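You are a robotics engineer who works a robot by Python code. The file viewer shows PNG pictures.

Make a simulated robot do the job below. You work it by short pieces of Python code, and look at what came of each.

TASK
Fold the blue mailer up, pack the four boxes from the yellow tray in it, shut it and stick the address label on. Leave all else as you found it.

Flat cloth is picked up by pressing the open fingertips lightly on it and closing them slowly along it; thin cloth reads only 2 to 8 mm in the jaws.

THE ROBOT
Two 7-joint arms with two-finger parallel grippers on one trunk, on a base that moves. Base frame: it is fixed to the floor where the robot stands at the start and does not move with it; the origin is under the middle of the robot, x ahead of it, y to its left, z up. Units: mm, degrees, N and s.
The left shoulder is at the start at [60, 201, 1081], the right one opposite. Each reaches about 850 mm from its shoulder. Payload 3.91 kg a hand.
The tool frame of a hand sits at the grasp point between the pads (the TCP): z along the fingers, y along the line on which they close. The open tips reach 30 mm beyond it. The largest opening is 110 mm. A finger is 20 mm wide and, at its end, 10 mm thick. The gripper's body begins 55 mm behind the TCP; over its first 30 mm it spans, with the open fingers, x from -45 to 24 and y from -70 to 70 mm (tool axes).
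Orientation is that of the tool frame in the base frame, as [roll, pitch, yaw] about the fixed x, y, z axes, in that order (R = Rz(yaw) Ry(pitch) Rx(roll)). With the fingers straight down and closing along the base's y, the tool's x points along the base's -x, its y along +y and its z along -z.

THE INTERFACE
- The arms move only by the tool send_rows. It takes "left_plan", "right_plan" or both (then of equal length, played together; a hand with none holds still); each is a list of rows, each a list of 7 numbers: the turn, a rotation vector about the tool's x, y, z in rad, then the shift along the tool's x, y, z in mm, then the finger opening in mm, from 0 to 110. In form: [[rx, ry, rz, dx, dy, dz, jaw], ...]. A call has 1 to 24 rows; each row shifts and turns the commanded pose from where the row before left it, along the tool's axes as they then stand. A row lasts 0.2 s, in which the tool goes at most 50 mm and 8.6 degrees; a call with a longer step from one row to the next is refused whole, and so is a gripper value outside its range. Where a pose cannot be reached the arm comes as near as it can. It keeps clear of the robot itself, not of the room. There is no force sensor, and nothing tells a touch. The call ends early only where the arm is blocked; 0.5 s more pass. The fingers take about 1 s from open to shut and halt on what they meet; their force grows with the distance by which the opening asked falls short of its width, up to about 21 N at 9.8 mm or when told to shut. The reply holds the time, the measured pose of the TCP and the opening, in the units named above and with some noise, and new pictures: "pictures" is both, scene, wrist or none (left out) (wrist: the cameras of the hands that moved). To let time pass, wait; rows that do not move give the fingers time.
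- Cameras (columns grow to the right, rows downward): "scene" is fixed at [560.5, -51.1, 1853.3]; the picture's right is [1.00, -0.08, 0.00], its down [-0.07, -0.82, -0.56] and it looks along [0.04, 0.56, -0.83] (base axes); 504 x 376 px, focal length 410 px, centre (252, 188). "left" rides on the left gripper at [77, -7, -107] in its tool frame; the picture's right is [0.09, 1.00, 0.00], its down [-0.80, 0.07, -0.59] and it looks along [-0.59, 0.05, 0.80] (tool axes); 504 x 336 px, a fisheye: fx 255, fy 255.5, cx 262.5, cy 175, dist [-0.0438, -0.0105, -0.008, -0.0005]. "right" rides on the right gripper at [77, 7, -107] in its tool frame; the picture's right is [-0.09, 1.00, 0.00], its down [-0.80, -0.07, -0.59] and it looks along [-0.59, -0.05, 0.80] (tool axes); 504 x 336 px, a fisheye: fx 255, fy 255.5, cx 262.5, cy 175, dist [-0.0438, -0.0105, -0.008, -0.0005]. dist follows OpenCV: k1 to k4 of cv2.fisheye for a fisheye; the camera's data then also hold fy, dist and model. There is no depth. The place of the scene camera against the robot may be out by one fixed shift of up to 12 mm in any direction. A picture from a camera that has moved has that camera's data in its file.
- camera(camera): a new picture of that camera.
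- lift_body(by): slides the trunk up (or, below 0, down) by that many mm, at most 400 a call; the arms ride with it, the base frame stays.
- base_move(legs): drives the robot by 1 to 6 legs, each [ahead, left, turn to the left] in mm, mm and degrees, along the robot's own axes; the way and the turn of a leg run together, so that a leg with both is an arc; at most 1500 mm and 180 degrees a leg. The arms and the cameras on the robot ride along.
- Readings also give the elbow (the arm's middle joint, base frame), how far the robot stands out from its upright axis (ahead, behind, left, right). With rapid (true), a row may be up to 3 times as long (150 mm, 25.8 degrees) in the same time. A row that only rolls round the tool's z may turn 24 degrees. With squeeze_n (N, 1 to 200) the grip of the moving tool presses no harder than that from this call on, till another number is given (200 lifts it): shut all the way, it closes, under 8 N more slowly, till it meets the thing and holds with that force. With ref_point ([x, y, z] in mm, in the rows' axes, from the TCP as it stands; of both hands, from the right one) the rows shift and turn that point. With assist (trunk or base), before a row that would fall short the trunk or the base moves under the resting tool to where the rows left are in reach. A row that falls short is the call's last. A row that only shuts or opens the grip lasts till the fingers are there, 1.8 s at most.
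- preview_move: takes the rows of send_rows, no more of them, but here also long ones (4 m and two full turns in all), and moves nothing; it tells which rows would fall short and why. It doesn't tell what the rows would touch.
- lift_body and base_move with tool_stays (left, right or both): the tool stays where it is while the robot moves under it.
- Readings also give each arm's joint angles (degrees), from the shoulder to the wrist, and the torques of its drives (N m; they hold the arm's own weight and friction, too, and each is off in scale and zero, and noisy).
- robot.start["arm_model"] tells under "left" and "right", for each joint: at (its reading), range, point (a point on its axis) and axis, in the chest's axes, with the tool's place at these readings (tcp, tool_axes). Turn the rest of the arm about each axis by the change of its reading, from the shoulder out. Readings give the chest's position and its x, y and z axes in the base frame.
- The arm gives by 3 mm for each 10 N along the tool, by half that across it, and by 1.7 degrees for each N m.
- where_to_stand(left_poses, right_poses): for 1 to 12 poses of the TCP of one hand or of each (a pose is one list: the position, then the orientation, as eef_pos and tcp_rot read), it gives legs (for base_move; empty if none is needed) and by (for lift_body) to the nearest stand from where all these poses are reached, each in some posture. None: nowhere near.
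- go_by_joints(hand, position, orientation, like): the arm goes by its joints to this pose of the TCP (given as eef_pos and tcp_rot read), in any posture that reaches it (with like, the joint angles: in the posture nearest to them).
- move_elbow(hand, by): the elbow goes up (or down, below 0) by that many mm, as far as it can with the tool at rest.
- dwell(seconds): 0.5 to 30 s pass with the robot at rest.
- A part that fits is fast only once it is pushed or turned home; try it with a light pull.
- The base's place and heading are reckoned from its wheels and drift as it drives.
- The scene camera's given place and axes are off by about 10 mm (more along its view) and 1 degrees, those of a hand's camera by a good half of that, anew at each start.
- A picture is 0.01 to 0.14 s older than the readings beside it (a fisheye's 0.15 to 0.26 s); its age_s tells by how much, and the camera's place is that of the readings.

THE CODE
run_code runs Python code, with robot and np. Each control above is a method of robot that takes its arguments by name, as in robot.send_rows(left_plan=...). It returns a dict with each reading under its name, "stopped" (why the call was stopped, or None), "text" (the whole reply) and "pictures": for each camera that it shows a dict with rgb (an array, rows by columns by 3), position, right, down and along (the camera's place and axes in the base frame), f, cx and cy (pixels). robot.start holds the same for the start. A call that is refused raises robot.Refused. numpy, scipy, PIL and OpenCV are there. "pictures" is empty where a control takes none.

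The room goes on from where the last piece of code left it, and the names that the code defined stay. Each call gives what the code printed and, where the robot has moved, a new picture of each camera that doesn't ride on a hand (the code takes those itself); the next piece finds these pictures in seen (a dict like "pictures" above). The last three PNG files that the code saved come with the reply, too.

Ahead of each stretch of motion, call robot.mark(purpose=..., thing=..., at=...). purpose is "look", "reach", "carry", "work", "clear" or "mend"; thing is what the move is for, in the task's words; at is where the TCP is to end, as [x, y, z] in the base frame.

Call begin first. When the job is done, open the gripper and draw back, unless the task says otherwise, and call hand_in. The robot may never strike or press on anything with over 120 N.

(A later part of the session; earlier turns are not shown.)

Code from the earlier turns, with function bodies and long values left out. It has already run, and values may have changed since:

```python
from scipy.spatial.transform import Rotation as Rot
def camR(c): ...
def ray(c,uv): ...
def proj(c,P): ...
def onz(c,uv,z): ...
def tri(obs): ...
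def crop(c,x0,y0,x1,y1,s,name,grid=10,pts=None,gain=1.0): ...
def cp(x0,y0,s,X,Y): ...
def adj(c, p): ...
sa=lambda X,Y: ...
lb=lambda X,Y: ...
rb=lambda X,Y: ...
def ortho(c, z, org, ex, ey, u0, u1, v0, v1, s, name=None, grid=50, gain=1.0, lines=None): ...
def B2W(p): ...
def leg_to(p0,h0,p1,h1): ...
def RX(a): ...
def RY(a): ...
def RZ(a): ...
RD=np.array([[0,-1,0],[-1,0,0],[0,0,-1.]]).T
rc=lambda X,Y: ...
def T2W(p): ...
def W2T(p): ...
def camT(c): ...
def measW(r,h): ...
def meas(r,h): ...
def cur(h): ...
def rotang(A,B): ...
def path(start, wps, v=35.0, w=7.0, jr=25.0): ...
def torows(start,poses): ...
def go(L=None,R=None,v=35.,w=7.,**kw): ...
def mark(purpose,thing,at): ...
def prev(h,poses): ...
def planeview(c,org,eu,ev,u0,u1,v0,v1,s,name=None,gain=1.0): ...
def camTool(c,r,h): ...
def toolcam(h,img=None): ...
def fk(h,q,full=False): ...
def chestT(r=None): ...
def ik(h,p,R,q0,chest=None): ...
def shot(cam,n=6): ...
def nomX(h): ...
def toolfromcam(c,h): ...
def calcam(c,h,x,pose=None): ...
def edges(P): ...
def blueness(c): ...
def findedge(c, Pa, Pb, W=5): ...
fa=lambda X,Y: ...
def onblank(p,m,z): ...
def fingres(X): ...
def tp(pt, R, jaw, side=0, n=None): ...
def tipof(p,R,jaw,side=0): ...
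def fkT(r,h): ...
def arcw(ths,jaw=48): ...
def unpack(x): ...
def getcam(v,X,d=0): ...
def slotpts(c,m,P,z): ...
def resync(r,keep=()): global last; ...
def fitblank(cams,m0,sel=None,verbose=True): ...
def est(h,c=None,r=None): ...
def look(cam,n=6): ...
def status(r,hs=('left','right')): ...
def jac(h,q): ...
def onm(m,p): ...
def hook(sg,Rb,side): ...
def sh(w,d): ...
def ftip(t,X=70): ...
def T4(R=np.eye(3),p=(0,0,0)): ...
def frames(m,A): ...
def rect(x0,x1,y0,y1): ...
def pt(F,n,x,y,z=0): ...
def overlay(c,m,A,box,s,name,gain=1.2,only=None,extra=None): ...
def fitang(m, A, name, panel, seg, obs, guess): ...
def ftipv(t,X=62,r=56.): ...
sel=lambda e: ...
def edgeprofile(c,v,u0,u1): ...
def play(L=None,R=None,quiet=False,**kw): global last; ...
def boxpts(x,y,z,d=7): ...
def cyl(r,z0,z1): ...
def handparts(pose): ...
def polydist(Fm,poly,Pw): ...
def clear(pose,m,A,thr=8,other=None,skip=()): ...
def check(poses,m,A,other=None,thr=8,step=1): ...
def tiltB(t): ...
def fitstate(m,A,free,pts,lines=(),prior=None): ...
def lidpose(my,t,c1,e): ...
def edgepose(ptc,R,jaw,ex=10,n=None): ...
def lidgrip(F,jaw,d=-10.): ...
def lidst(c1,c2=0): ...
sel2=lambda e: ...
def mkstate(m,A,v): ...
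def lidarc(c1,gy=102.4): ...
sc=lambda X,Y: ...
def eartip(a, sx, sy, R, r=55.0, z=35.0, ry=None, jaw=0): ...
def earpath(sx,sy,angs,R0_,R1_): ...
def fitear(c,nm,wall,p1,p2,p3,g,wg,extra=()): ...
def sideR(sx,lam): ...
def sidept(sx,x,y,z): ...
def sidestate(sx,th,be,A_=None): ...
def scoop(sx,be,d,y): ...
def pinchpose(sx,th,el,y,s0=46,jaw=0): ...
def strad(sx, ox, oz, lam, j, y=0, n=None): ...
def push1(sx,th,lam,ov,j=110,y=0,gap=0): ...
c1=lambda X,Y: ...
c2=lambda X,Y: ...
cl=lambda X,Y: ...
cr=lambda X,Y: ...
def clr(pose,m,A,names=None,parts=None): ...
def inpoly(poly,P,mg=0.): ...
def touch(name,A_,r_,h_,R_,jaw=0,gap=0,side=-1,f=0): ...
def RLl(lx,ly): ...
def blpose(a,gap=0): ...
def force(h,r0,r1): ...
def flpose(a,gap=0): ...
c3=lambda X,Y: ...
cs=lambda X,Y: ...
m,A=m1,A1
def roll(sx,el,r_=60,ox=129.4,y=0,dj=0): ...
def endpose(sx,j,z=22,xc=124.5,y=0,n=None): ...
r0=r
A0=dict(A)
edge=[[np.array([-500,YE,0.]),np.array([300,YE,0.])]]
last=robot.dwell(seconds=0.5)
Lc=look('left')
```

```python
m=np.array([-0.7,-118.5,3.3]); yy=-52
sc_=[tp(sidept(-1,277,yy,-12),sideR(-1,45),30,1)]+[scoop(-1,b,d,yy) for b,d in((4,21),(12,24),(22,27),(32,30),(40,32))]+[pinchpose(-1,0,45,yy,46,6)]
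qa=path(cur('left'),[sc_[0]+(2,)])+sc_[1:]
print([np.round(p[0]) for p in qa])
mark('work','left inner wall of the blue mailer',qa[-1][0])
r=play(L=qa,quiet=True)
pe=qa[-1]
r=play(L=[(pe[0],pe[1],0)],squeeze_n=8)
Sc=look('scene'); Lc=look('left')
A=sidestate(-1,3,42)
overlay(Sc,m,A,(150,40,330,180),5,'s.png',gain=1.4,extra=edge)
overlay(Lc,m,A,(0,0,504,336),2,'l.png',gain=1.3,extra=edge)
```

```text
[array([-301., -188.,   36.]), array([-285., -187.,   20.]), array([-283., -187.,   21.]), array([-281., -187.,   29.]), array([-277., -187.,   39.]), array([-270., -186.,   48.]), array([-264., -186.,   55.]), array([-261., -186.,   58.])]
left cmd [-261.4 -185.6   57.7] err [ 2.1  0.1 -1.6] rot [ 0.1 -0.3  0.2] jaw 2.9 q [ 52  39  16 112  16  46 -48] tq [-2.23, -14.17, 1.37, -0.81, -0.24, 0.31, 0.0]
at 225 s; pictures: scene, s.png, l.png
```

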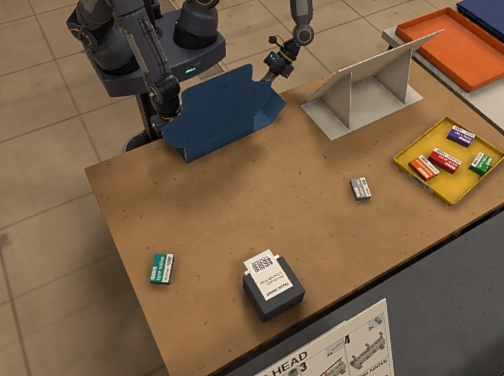

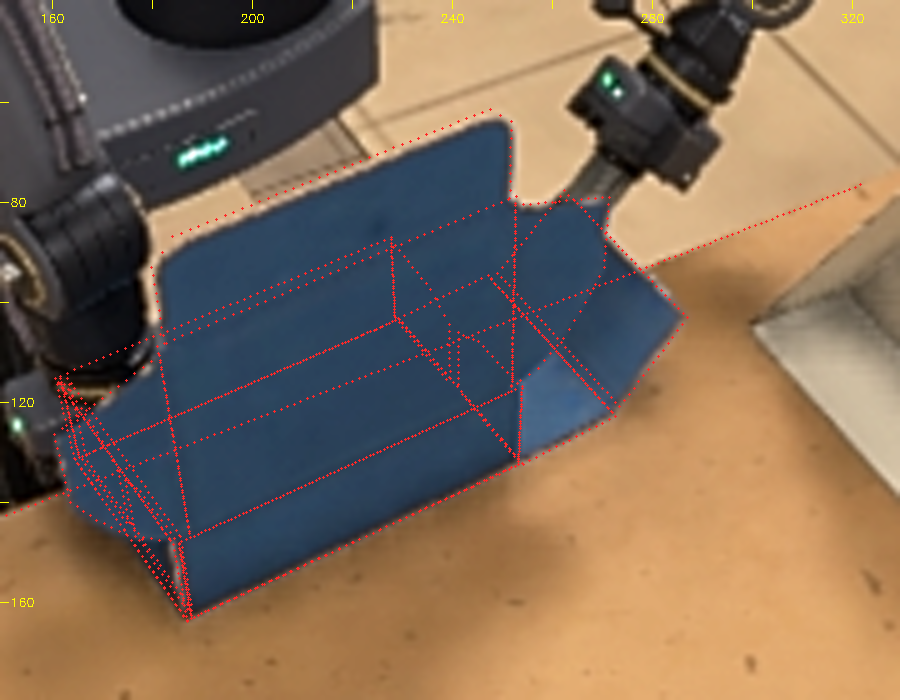

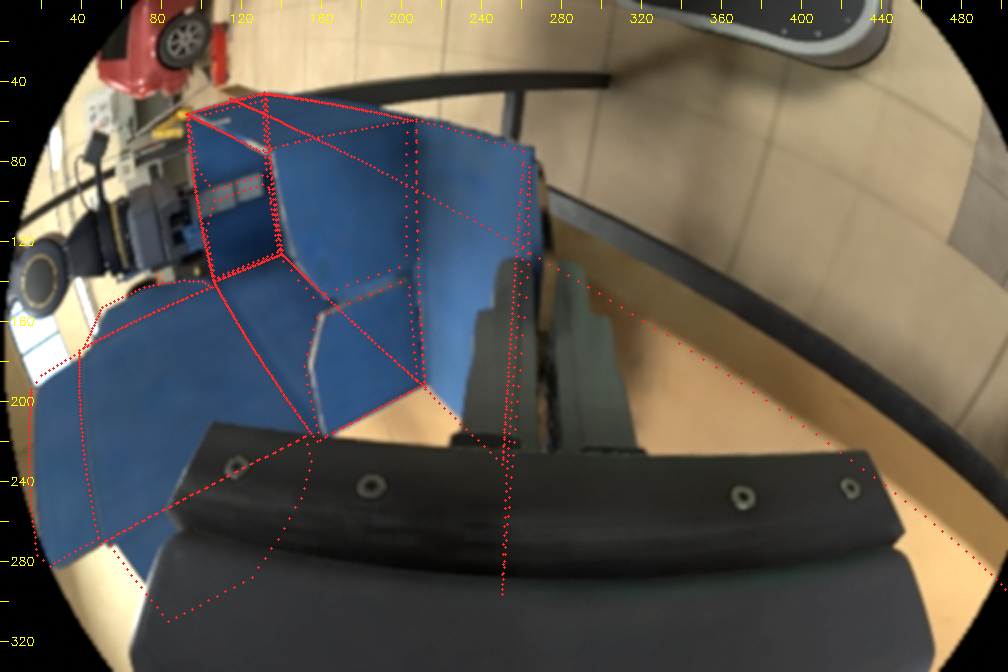

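```python
A0.update(back=87.7,front=88.5)
F=frames(m,sidestate(-1,1,44)); pm,Rm=est('left'); print(np.linalg.inv(F['iL'])@np.r_[pm+30*Rm[:,2],1])
els=np.linspace(50,124,13); ths=np.interp(els,[45,80,125],[1.5,3,3])
q2=[pinchpose(-1,t,e,-52,44.5,0) for t,e in zip(ths,els)]
ths2=np.linspace(3,76,11)[1:]; els2=np.interp(ths2,[3,76],[124,122])
q3=[pinchpose(-1,t,e,-52,44.5,0) for t,e in zip(ths2,els2)]
for p,t,e in zip(q2+q3,np.r_[ths,ths2],np.r_[els,els2]):
    o=clear(p,m,sidestate(-1,t,e-t),14,cur('right'),skip=(('f+','iL'),('f-','iL')))
    if o: print(round(t),round(e),o)
prev('left',q2+q3)
```

```text
[ 42.4 -52.   -1.8   1. ]
3 124 ['body-front 7']
left preview: every row is in reach
at 225 s; pictures: scene
```

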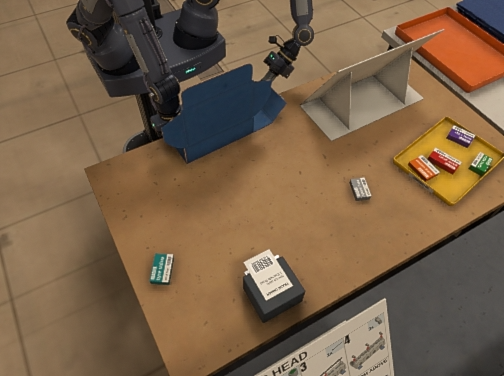

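```python
els=np.linspace(50,122,13)
q2=[pinchpose(-1,t,e,-52,44,0) for t,e in zip(ths,els)]
mark('work','left inner wall of the blue mailer',q2[-1][0])
r=play(L=q2)
last=robot.dwell(seconds=6)
Sc=look('scene'); Lc=look('left'); Rc=look('right')
A=sidestate(-1,3,119)
overlay(Sc,m,A,(150,40,330,180),5,'s.png',gain=1.4)
overlay(Lc,m,A,(0,0,504,336),2,'l.png',gain=1.3)
print('R',force('right',r0,last))
```

```text
left cmd [-165.7 -180.1   75.6] err [-1.8 -0.5  0.5] rot [0.2 0.9 0. ] jaw 3.1 q [-51  56 -36 120 -29  39  52] tq [-5.47, -11.66, 1.26, -3.0, 0.59, -0.55, -0.06]
R [ -0.5  -0.4 -12.2]
at 234 s; pictures: scene, s.png, l.png
```

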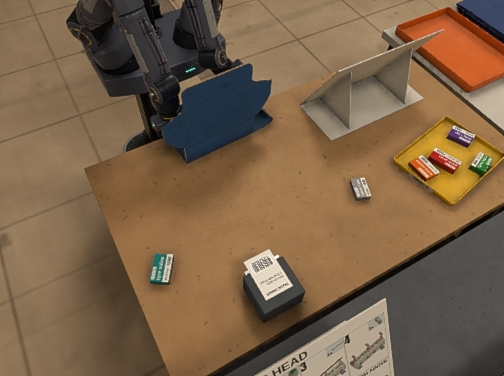

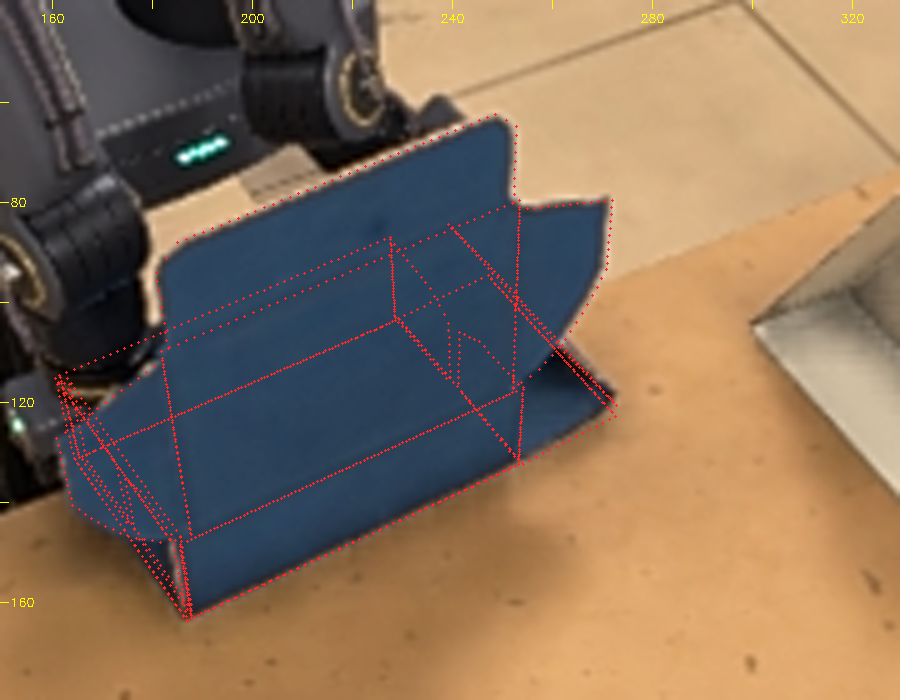

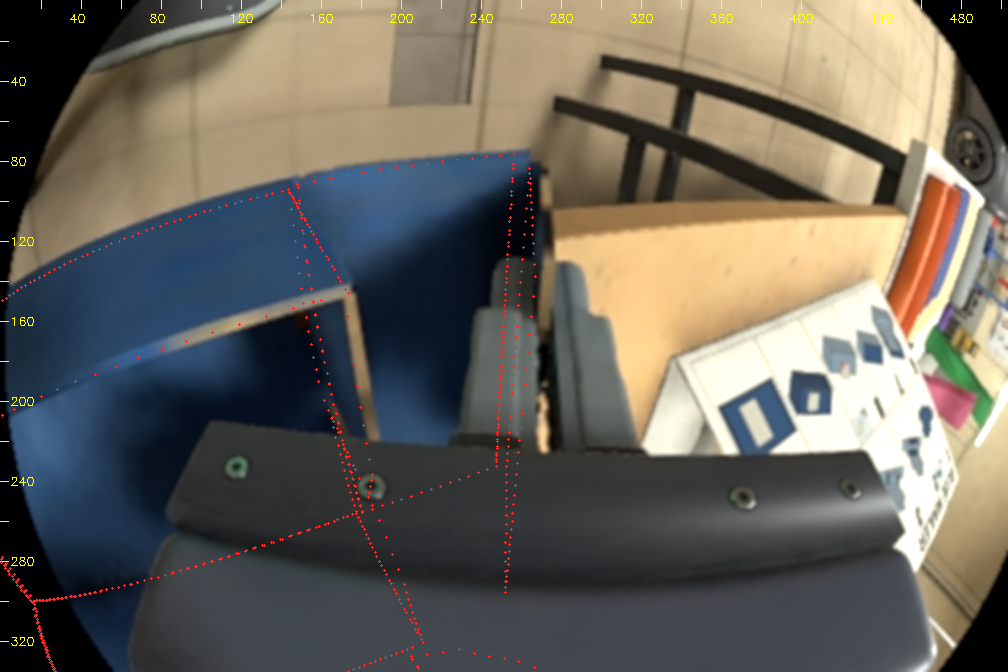

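```python
ths2=np.linspace(5,73,10)[1:]; els2=np.interp(ths2,[5,73],[122,120])
q3=[pinchpose(-1,t,e,-52,44,0) for t,e in zip(ths2,els2)]
prev('left',q3)
mark('work','left side wall of the blue mailer',q3[-1][0])
r=play(L=q3)
last=robot.dwell(seconds=4)
Sc=look('scene'); Lc=look('left'); Rc=look('right')
A=sidestate(-1,73,47)
overlay(Sc,m,A,(150,40,330,180),5,'s.png',gain=1.4)
overlay(Lc,m,A,(0,0,504,336),2,'l.png',gain=1.3)
overlay(Rc,m,A,(0,0,504,336),2,'r.png',gain=1.5)
```

```text
left preview: every row is in reach
left cmd [-110.6 -176.9  146.3] err [ 1.2 -0.9 -1.5] rot [0.  0.5 0.2] jaw 3.0 q [-58  46 -33 114 -24  55  50] tq [-4.61, -10.38, -0.73, -3.21, -0.4, 0.48, -0.01]
at 240 s; pictures: scene, s.png, l.png, r.png
```

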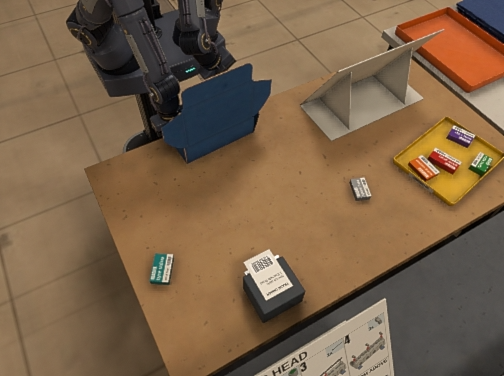

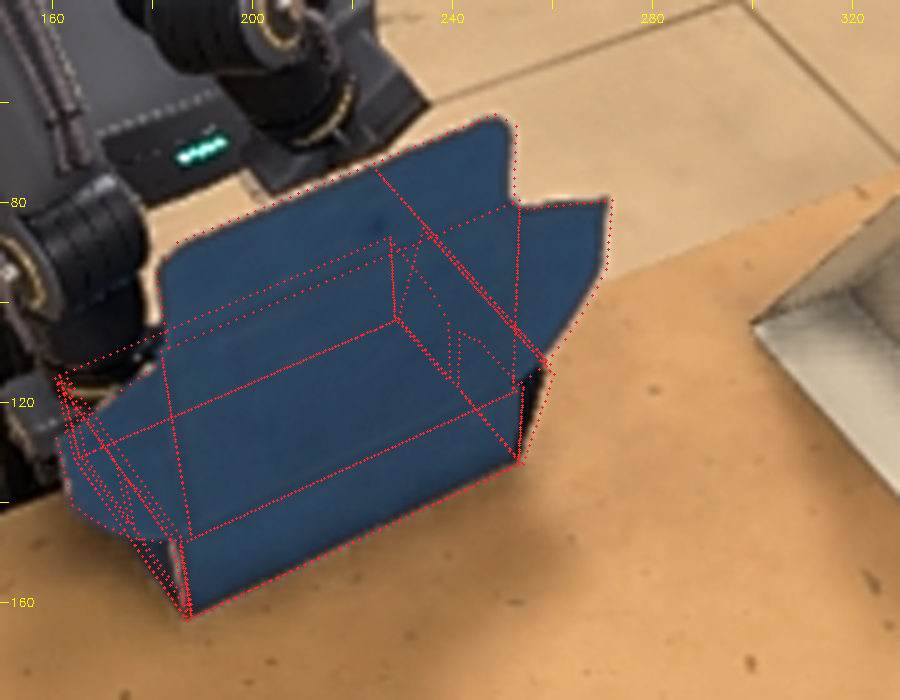

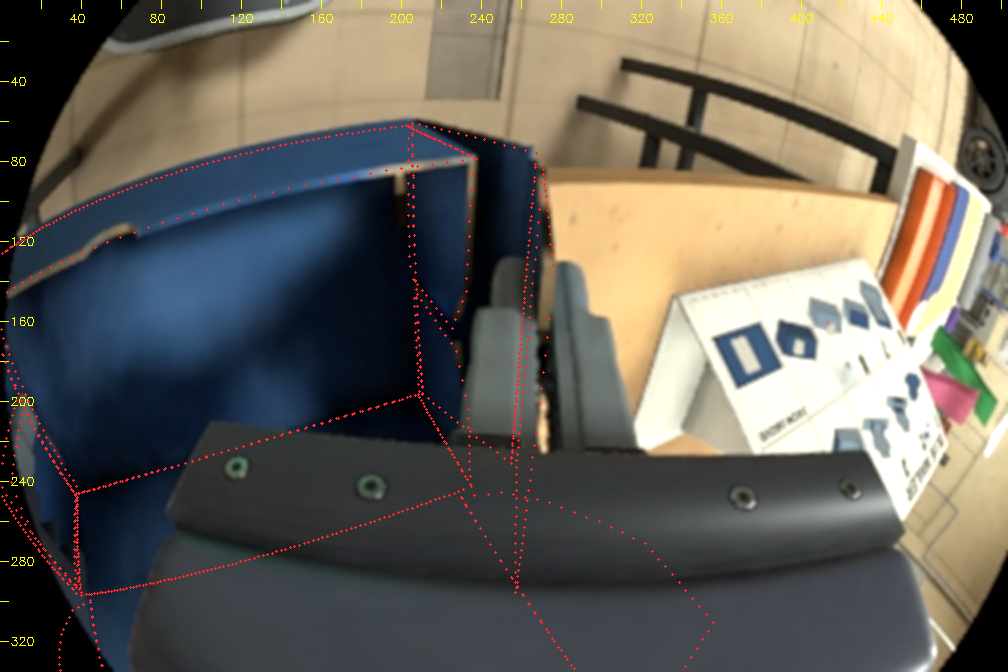

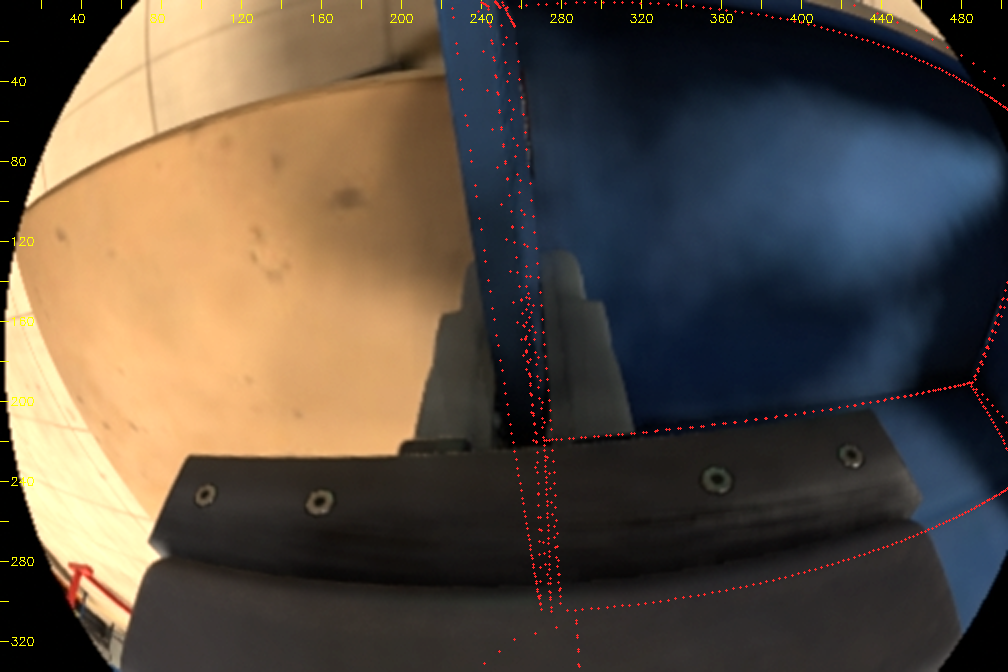

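```python
p1=pinchpose(-1,52,108,-38,46,48)
w=[p1+(3,),strad(-1,220,86,15,110,-5)]
q=path(cur('left'),w)
for th,be in((30,55),(30,65),(40,55),(40,65)):
    print(th,be); check(q[3:],m,sidestate(-1,th,be),other=[cur('right')],thr=6)
mark('reach','left side wall of the blue mailer',q[-1][0])
r=play(L=q+[q[-1]],squeeze_n=200)
Sc=look('scene'); Lc=look('left')
A=sidestate(-1,35,60)
overlay(Sc,m,A,(150,40,330,180),5,'s.png',gain=1.4)
overlay(Lc,m,A,(0,0,504,336),2,'l.png',gain=1.3)
```

```text
30 55
0 ['f+-iL 0']
1 ['f+-iL 0']
2 ['f+-iL 2']
30 65
0 ['f+-iL 0']
40 55
0 ['f+-iL 5']
40 65
left cmd [-174.8 -133.5  129.2] err [ 1.1 -0.  -0.7] rot [ 0.1 -0.1 -0.1] jaw 110.0 q [ -8  27 -13 117   2  36  -3] tq [-4.28, -9.62, 1.44, -3.14, 0.15, -0.06, -0.01]
at 243 s; pictures: scene, s.png, l.png
```

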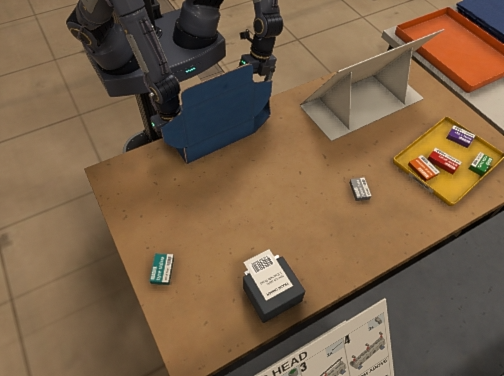

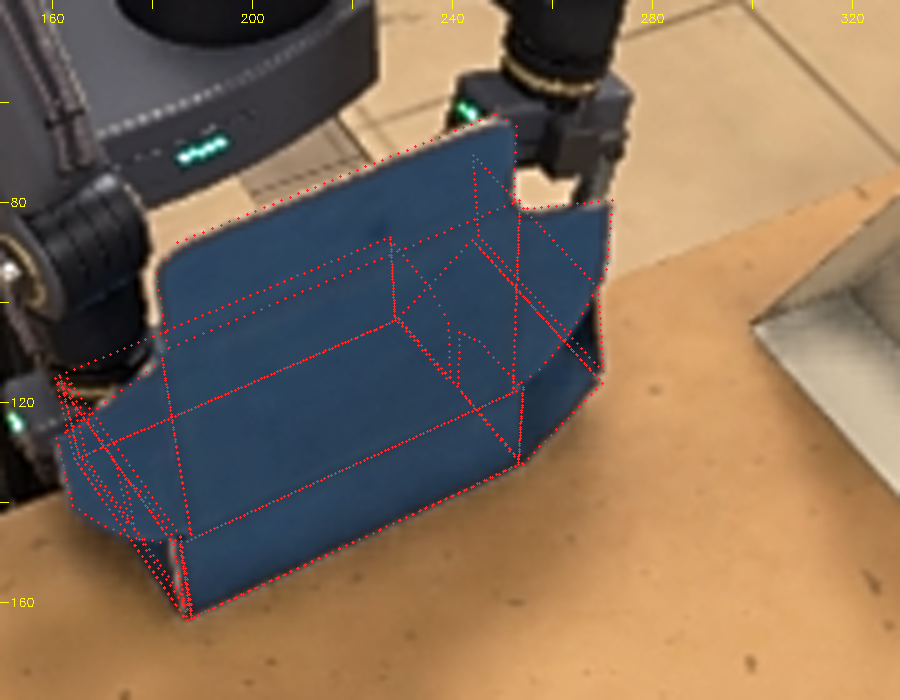

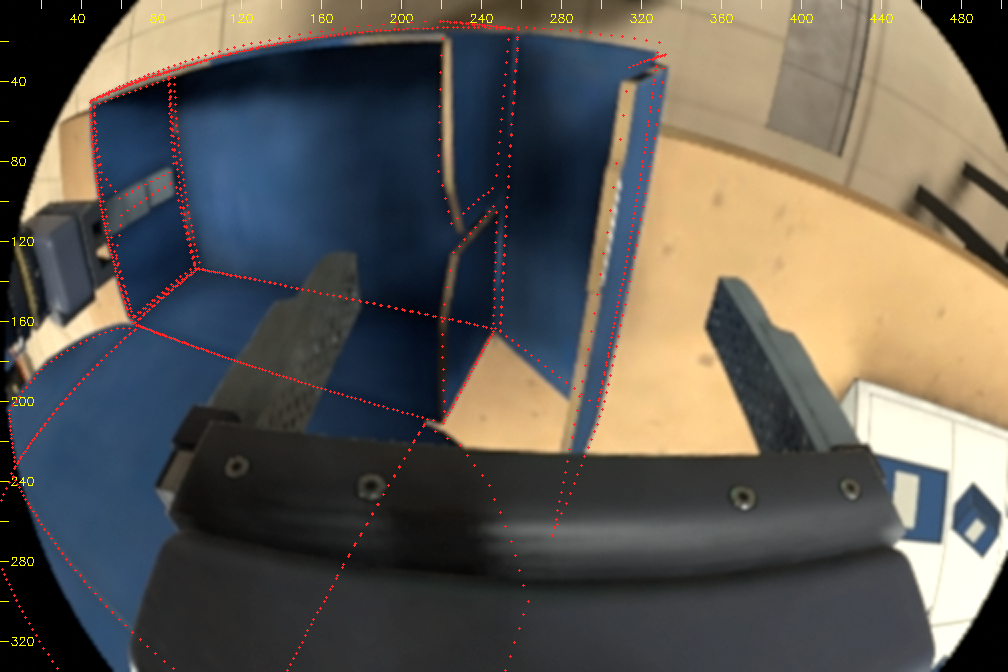

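```python
A=sidestate(-1,33,64)
qa=path(cur('left'),[push1(-1,31,36,11,gap=8)])
ths=np.linspace(36,90,9)
qb=[push1(-1,t,np.interp(t,[36,90],[37,49]),np.interp(t,[36,90],[13,17])) for t in ths]
check(qa,m,A,other=[cur('right')],thr=6); print('--')
for p,t in zip(qb,ths):
    o=clear(p,m,sidestate(-1,t,63),7,cur('right'),skip=(('f+','oL'),('f+','sL'),('f+','iL')))
    if o: print(t,o)
mark('work','left side wall of the blue mailer',qb[-1][0])
r=play(L=qa+qb+[qb[-1]])
Sc=look('scene'); Lc=look('left')
A=sidestate(-1,89,62)
overlay(Sc,m,A,(150,40,330,180),5,'s.png',gain=1.4)
overlay(Lc,m,A,(0,0,504,336),2,'l.png',gain=1.3)
```

```text
--
90.0 ['f+-eFL 4', 'f+-eBL 3']
left cmd [-117.2 -125.2  122.6] err [-0.3 -1.4  0.2] rot [-0.2  0.3 -0.2] jaw 110.0 q [ 26  36  15 115  32  39 -38] tq [-5.4, -12.02, 3.71, -2.44, 0.64, 0.82, 0.06]
at 245 s; pictures: scene, s.png, l.png
```

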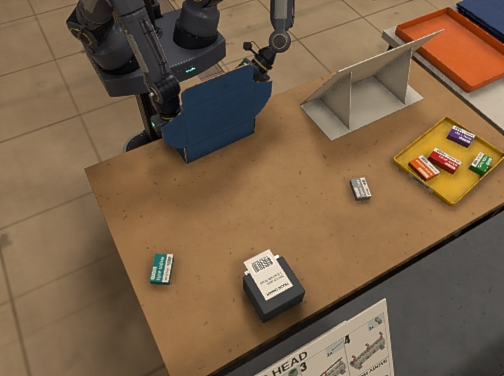

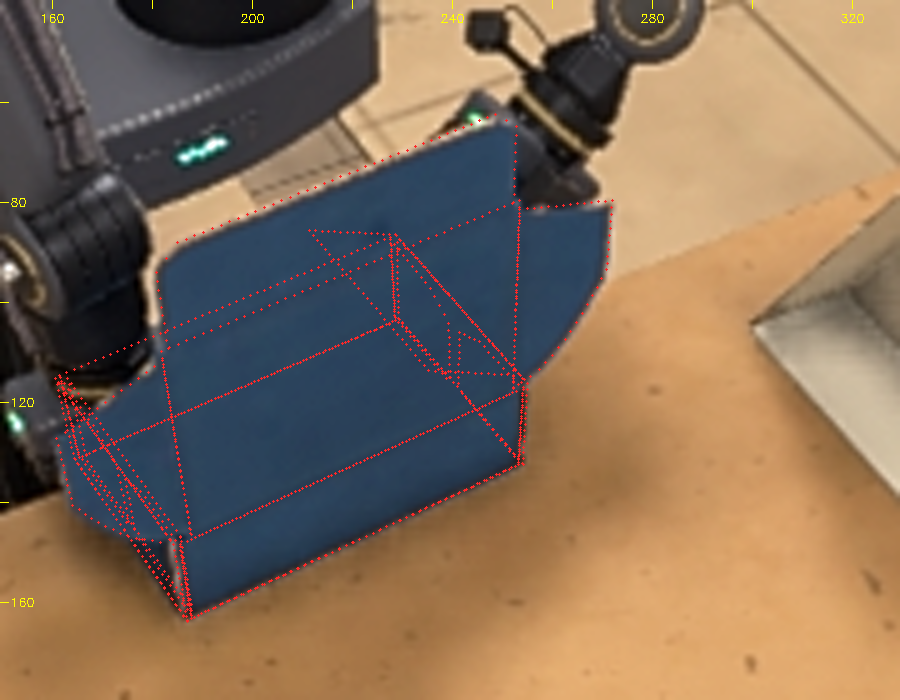

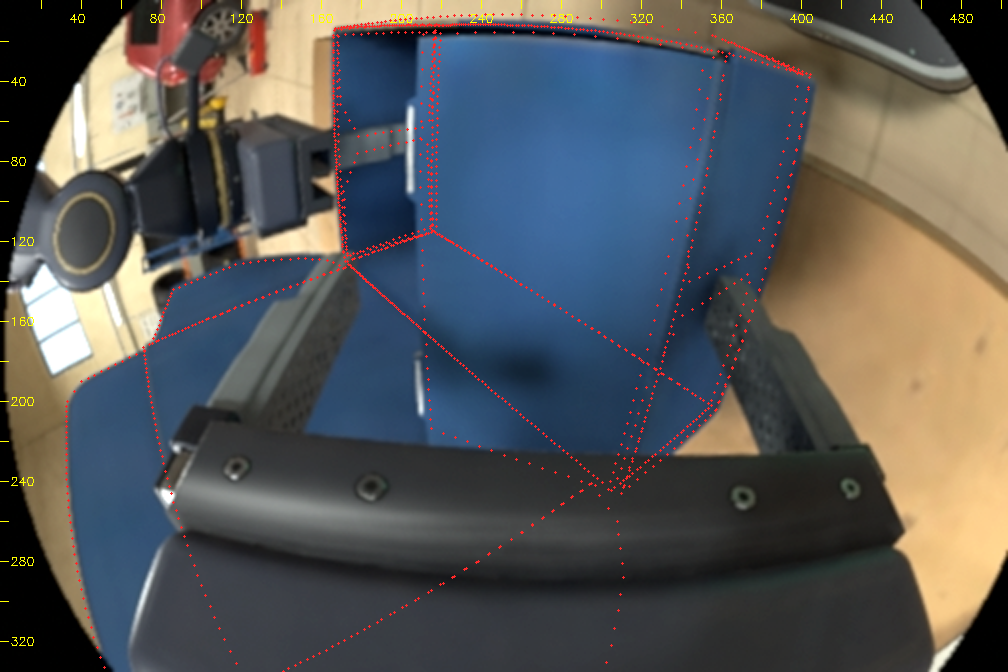

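```python
lfree=last
qa=path(cur('left'),[strad(-1,129.6,63,50,100,n=1),strad(-1,129.6,63,50,82,n=2),strad(-1,129.6,62,49,80,n=1)])
els=np.linspace(155,197,7)
qb=[roll(-1,e,dj=-1) for e in els]
mark('work','left inner wall of the blue mailer',qb[-1][0])
r=play(L=qa+qb+[qb[-1]]); print(force('left',lfree,r))
Sc=look('scene'); Lc=look('left')
A=sidestate(-1,90,107)
overlay(Lc,m,A,(0,0,504,336),2,'l.png',gain=1.3)
```

```text
left cmd [-106.7 -124.6   85.5] err [-0.1 -0.5  0.2] rot [0.2 0.2 0. ] jaw 68.1 q [-14  38 -12 116  10  26  -3] tq [-5.26, -9.77, 2.53, -2.15, 0.44, 0.0, 0.03]
[ 0.5  2.3 -8. ]
at 248 s; pictures: scene, l.png
```

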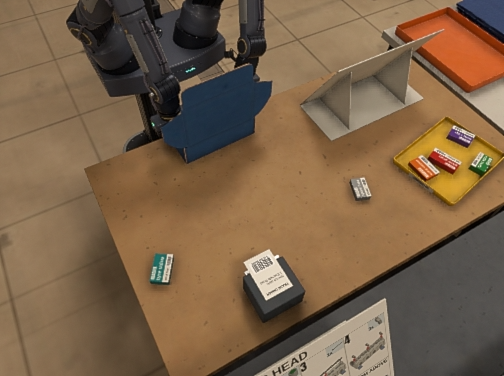

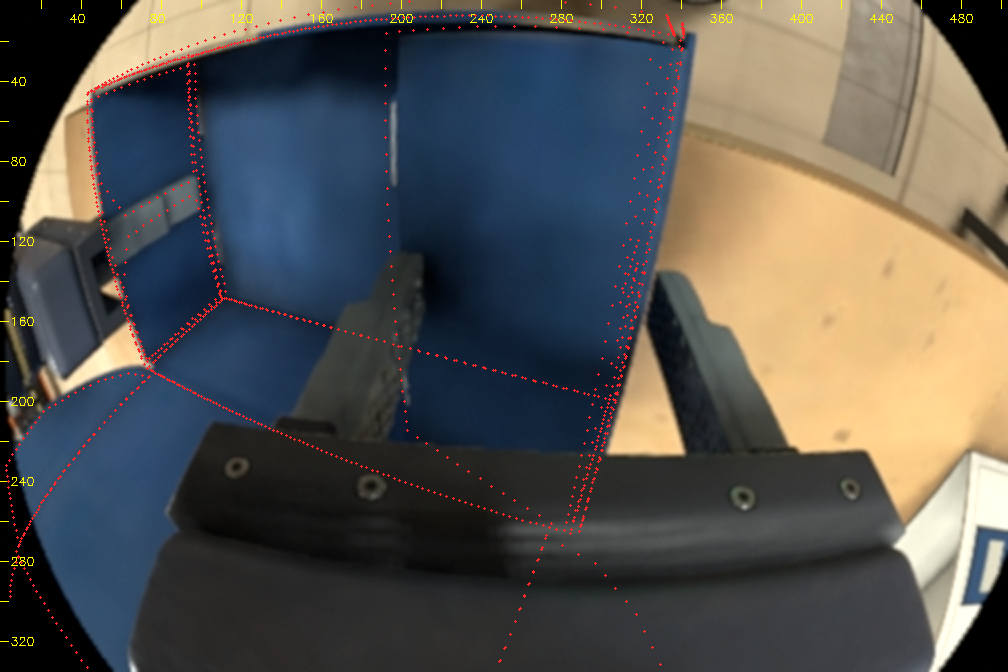

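```python
qb=[roll(-1,e,dj=-2) for e in np.linspace(204,243,7)]+[roll(-1,e,dj=-3) for e in (250,257,264)]+[endpose(-1,4),endpose(-1,0),endpose(-1,0),endpose(-1,0)]
mark('work','left inner wall of the blue mailer, tabs into the slots',qb[-1][0])
r=play(L=qb); l0=r; print(force('left',lfree,r))
Lc0=look('left')
pc,Rc_,j=cur('left')
r=play(L=path(cur('left'),[(pc+[0,0,-10],Rc_,0,3),(pc+[0,0,-10],Rc_,0,1)])); print('L',force('left',l0,r),'R',force('right',r0,r))
Lc=look('left',10); Rc=look('right',10)
crop(Lc0,130,0,400,240,3,'l0.png',gain=1.8)
crop(Lc,130,0,400,240,3,'l.png',gain=1.8)
crop(Rc,130,0,400,240,3,'r.png',gain=1.8)
```

```text
left cmd [-125.  -125.7   52. ] err [-0.3 -1.4 -1.2] rot [-0.  -0.  -0.1] jaw 8.9 q [-31  48 -28 115   2  25  11] tq [-6.06, -11.7, 0.32, -2.96, 0.34, 0.15, 0.2]
[-4.1  2.2 -0.1]
left cmd [-125.  -125.7   42. ] err [ 0.2 -0.7  5. ] rot [ 0.   0.1 -0.3] jaw 8.9 q [-31  49 -28 114   2  24  11] tq [-4.06, -6.91, 2.34, -1.45, 0.67, -0.66, 0.08]
L [  3.2   1.5 -18. ] R [ 0.3 -2.4 -9.8]
at 253 s; pictures: scene, l0.png, l.png, r.png
```

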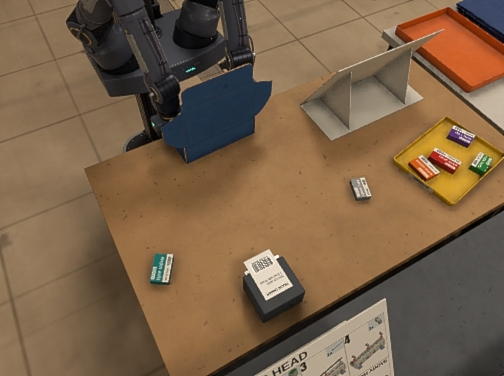

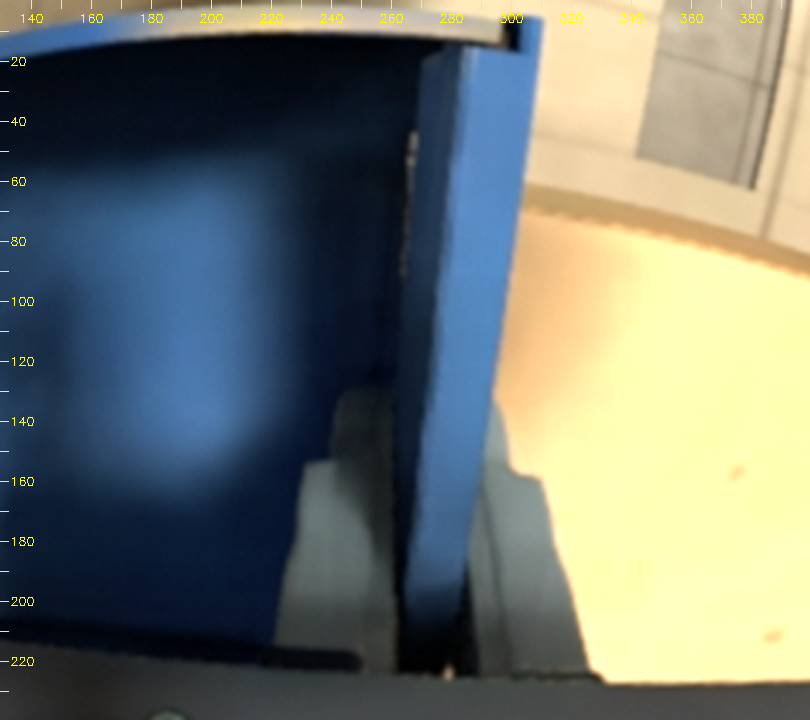

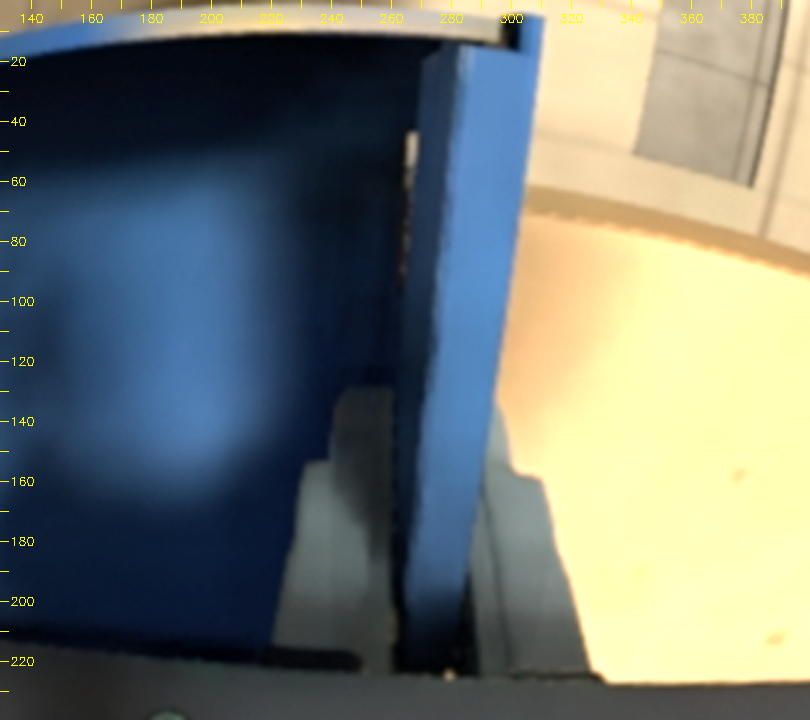

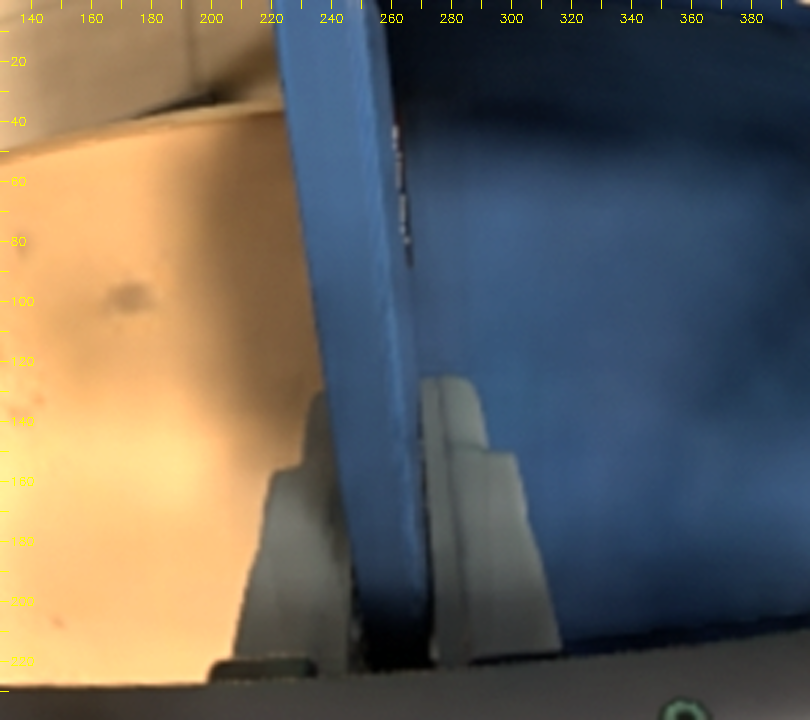

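```python
def moved(p,m0,m1,z):
    Rz=RZ(m1[2]-m0[2]); q=Rz@(p[0]-np.array([m0[0],m0[1],0]))+np.array([m1[0],m1[1],0]); q[2]=z; return (q,Rz@p[1],p[2])
mT=np.array([-60.,30.,0.])
ts=np.array([0,0.04,0.17,0.37,0.6,0.8,0.94,1,1]); zs=[50,56,59,60,60,59,56,50,45.5]
ql=[moved(cur('left'),m,m+(mT-m)*t,z) for t,z in zip(ts,zs)]; qr=[moved(cur('right'),m,m+(mT-m)*t,z) for t,z in zip(ts,zs)]
prev('left',ql); prev('right',qr)
mark('carry','blue mailer',ql[-1][0])
r=play(L=ql+[ql[-1]],R=qr+[qr[-1]])
m=mT.copy(); A=dict(front=88.5,back=87.7,lid=1.5,oR=90,iR=180,oL=90,iL=180,eBR=90,eFR=90,eBL=90,eFL=90)
Sc=look('scene'); overlay(Sc,m,A,(120,40,330,230),5,'s.png',gain=1.4)
```

```text
left preview: every row is in reach
right preview: every row is in reach
left cmd [-184.5   30.    45.5] err [0.5 0.6 2.1] rot [-0.1  0.2 -0.3] jaw 8.8 q [-14  59 -24  79   0  45   0] tq [-7.28, -15.19, 1.27, -5.09, 0.54, -0.23, 0.13]
right cmd [64.6 30.2 45.5] err [0.8 0.1 2.2] rot [ 0.5 -0.4  0.1] jaw 8.7 q [-28  66 -24  74   3  47  16] tq [-7.99, -10.4, 0.77, -3.27, 0.1, 0.24, -0.18]
at 255 s; pictures: scene, s.png
```

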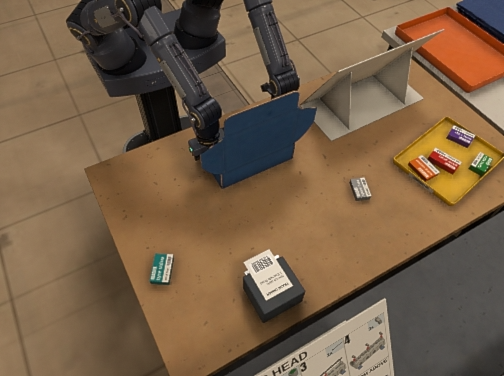

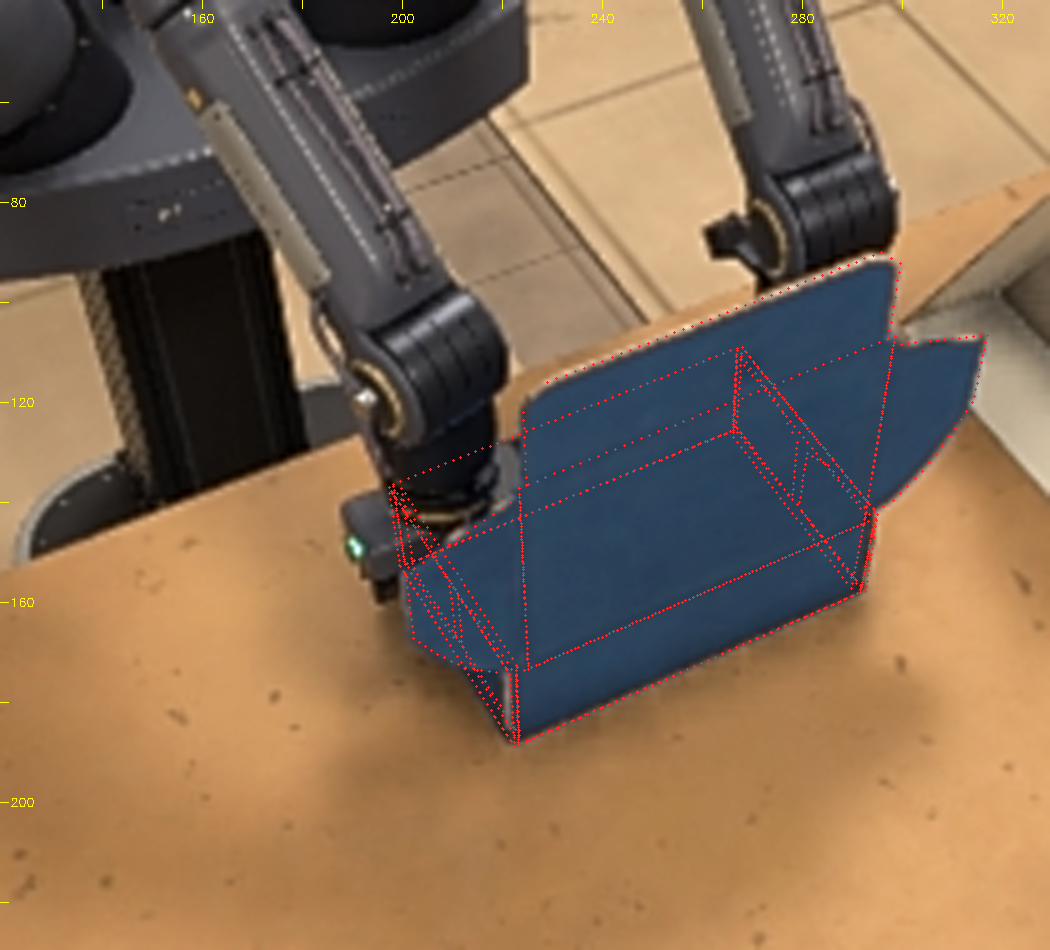

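```python
pl=cur('left'); pr=cur('right')
mark('clear','side walls of the blue mailer',pl[0]+[0,0,3])
r=play(L=[(pl[0]+[0,0,3],pl[1],45)]*3,R=[(pr[0]+[0,0,3],pr[1],45)]*3)
last=robot.dwell(seconds=1)
Lc=look('left',8); Rc=look('right',8); Sc=look('scene')
crop(Lc,0,0,504,260,2,'l.png',gain=1.6); crop(Rc,0,0,504,260,2,'r.png',gain=1.6)
overlay(Sc,m,A,(180,70,330,200),6,'s.png',gain=1.4)
```

```text
left cmd [-184.5   30.    48.5] err [ 0.5 -0.8 -1.3] rot [-0.2  0.  -0.4] jaw 45.1 q [-14  58 -24  79   0  45   0] tq [-6.1, -16.12, -0.75, -4.13, -0.21, 0.17, 0.0]
right cmd [64.6 30.2 48.5] err [ 1.1 -0.6 -2.8] rot [-0.1 -1.3  0.1] jaw 45.4 q [-29  66 -25  74   3  48  16] tq [-7.18, -14.59, -0.87, -4.89, -0.18, 0.13, -0.02]
at 257 s; pictures: scene, l.png, r.png, s.png
```

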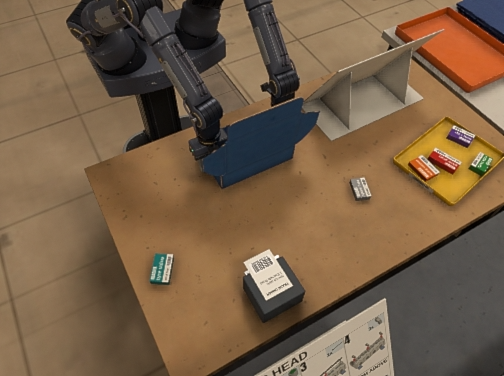

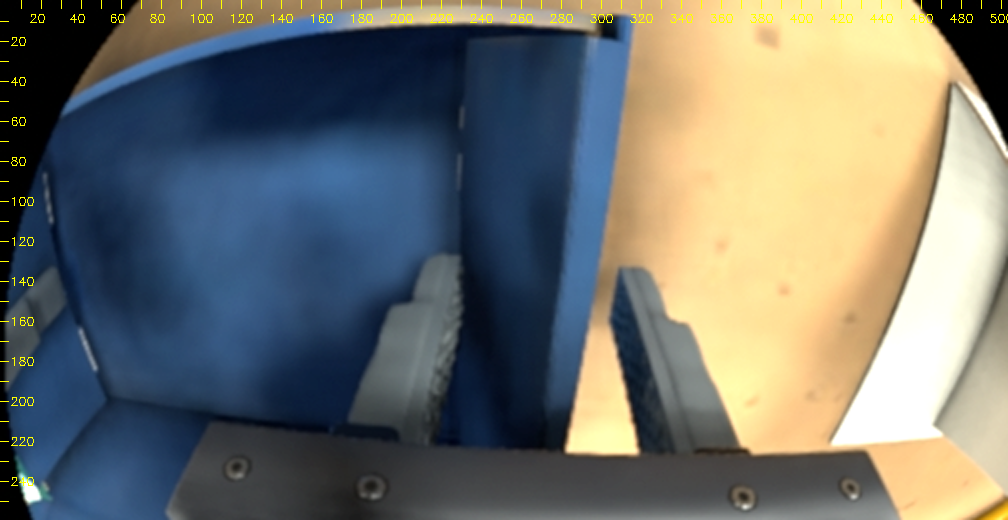

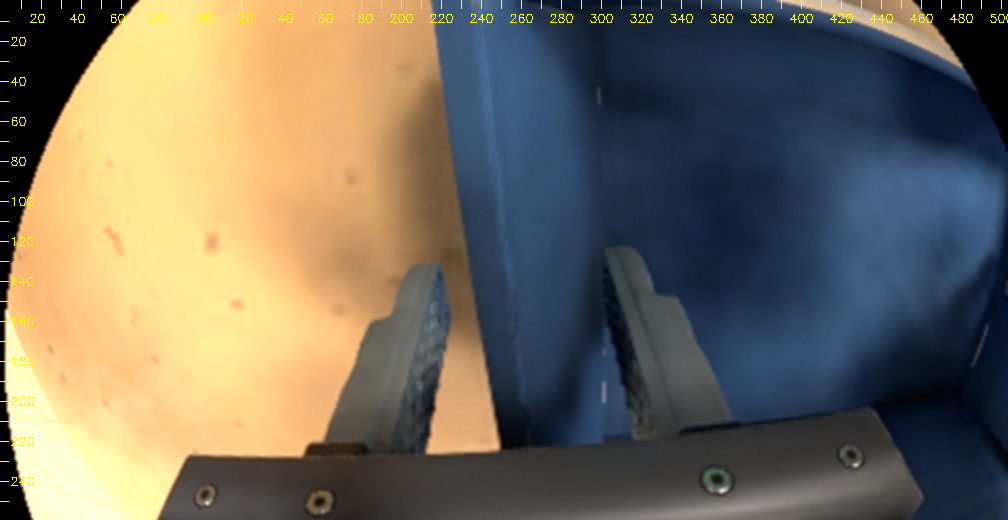

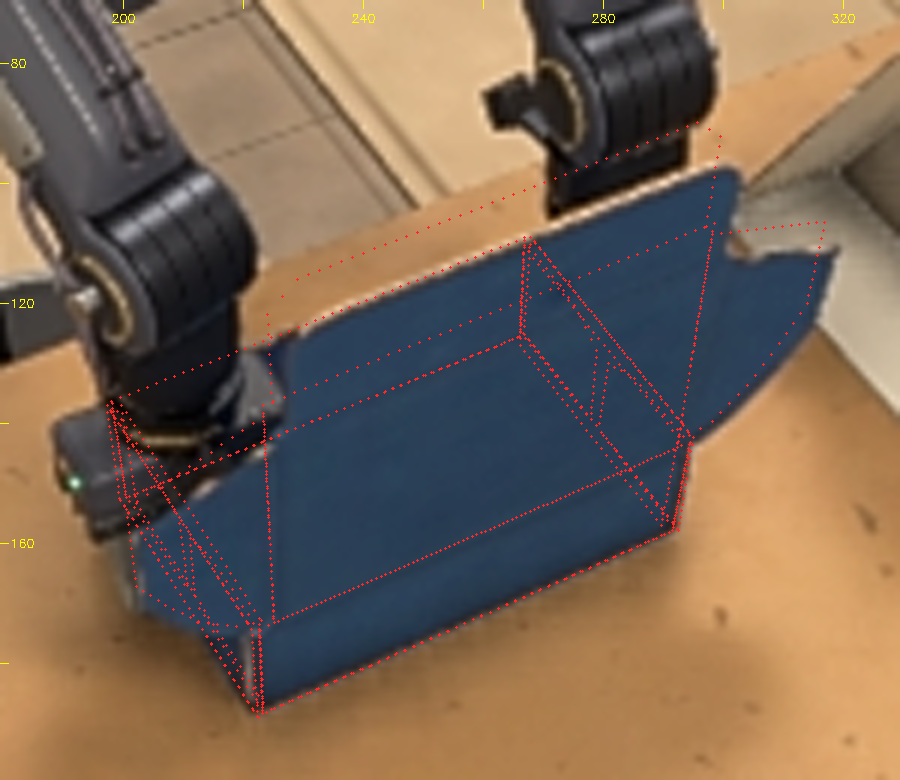

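```python
def tilt(sx,g,z,j,y=0,n=None): return tp(sidept(sx,124.5,y,z),RZ(m[2])@RX(g)@RD,j,0,n)
ql=path(cur('left'),[tilt(-1,25,25,14,n=4),tilt(-1,25,25,0,n=1),tilt(-1,25,25,0,n=2)])
qr=path(cur('right'),[tilt(1,25,25,14,n=4),tilt(1,25,25,0,n=1),tilt(1,25,25,0,n=2)])
print(clear(ql[-1],m,A,8,qr[-1])); print(clear(tilt(-1,25,14,9),m,A,8,qr[-1]))
mark('mend','inner walls of the blue mailer, tabs into the slots',ql[-1][0])
r=play(L=ql,R=qr); rb=r
Lc=look('left',8); Rc=look('right',8); Sc=look('scene')
crop(Lc,130,0,400,260,3,'l.png',gain=1.6); crop(Rc,130,0,400,260,3,'r.png',gain=1.6)
overlay(Sc,m,A,(180,70,330,200),6,'s.png',gain=1.4)
```

```text
['f+-eFL 0', 'f+-eBL 0', 'f+-oL 0', 'f+-sL 0', 'f+-iL 3', 'f--eFL 0', 'f--eBL 0', 'f--oL 3', 'f--sL 0', 'f--iL 0']
['f+-base 8', 'f+-eFL 2', 'f+-eBL 2', 'f+-oL 0', 'f+-sL 1', 'f+-iL 8', 'f--base 7', 'f--eFL 4', 'f--eBL 4', 'f--oL 8', 'f--sL 1', 'f--iL 0', 'body-eFL 5', 'body-oL 4', 'body-sL 0', 'body-iL 4']
left cmd [-184.5   17.3   52.2] err [ 0.3 -0.7 -2. ] rot [ 0.  -0.1 -0.3] jaw 8.4 q [-18  51 -26 103  -1   4   1] tq [-5.43, -14.33, -1.43, -4.68, 0.1, -0.73, 0.19]
right cmd [64.5 17.3 52.2] err [ 0.9 -0.  -1.3] rot [ 0.3 -0.7 -0. ] jaw 8.8 q [-42  63 -34  98   1   9  24] tq [-5.66, -11.45, -1.92, -2.85, -0.24, 0.25, -0.24]
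at 260 s; pictures: scene, l.png, r.png, s.png
```

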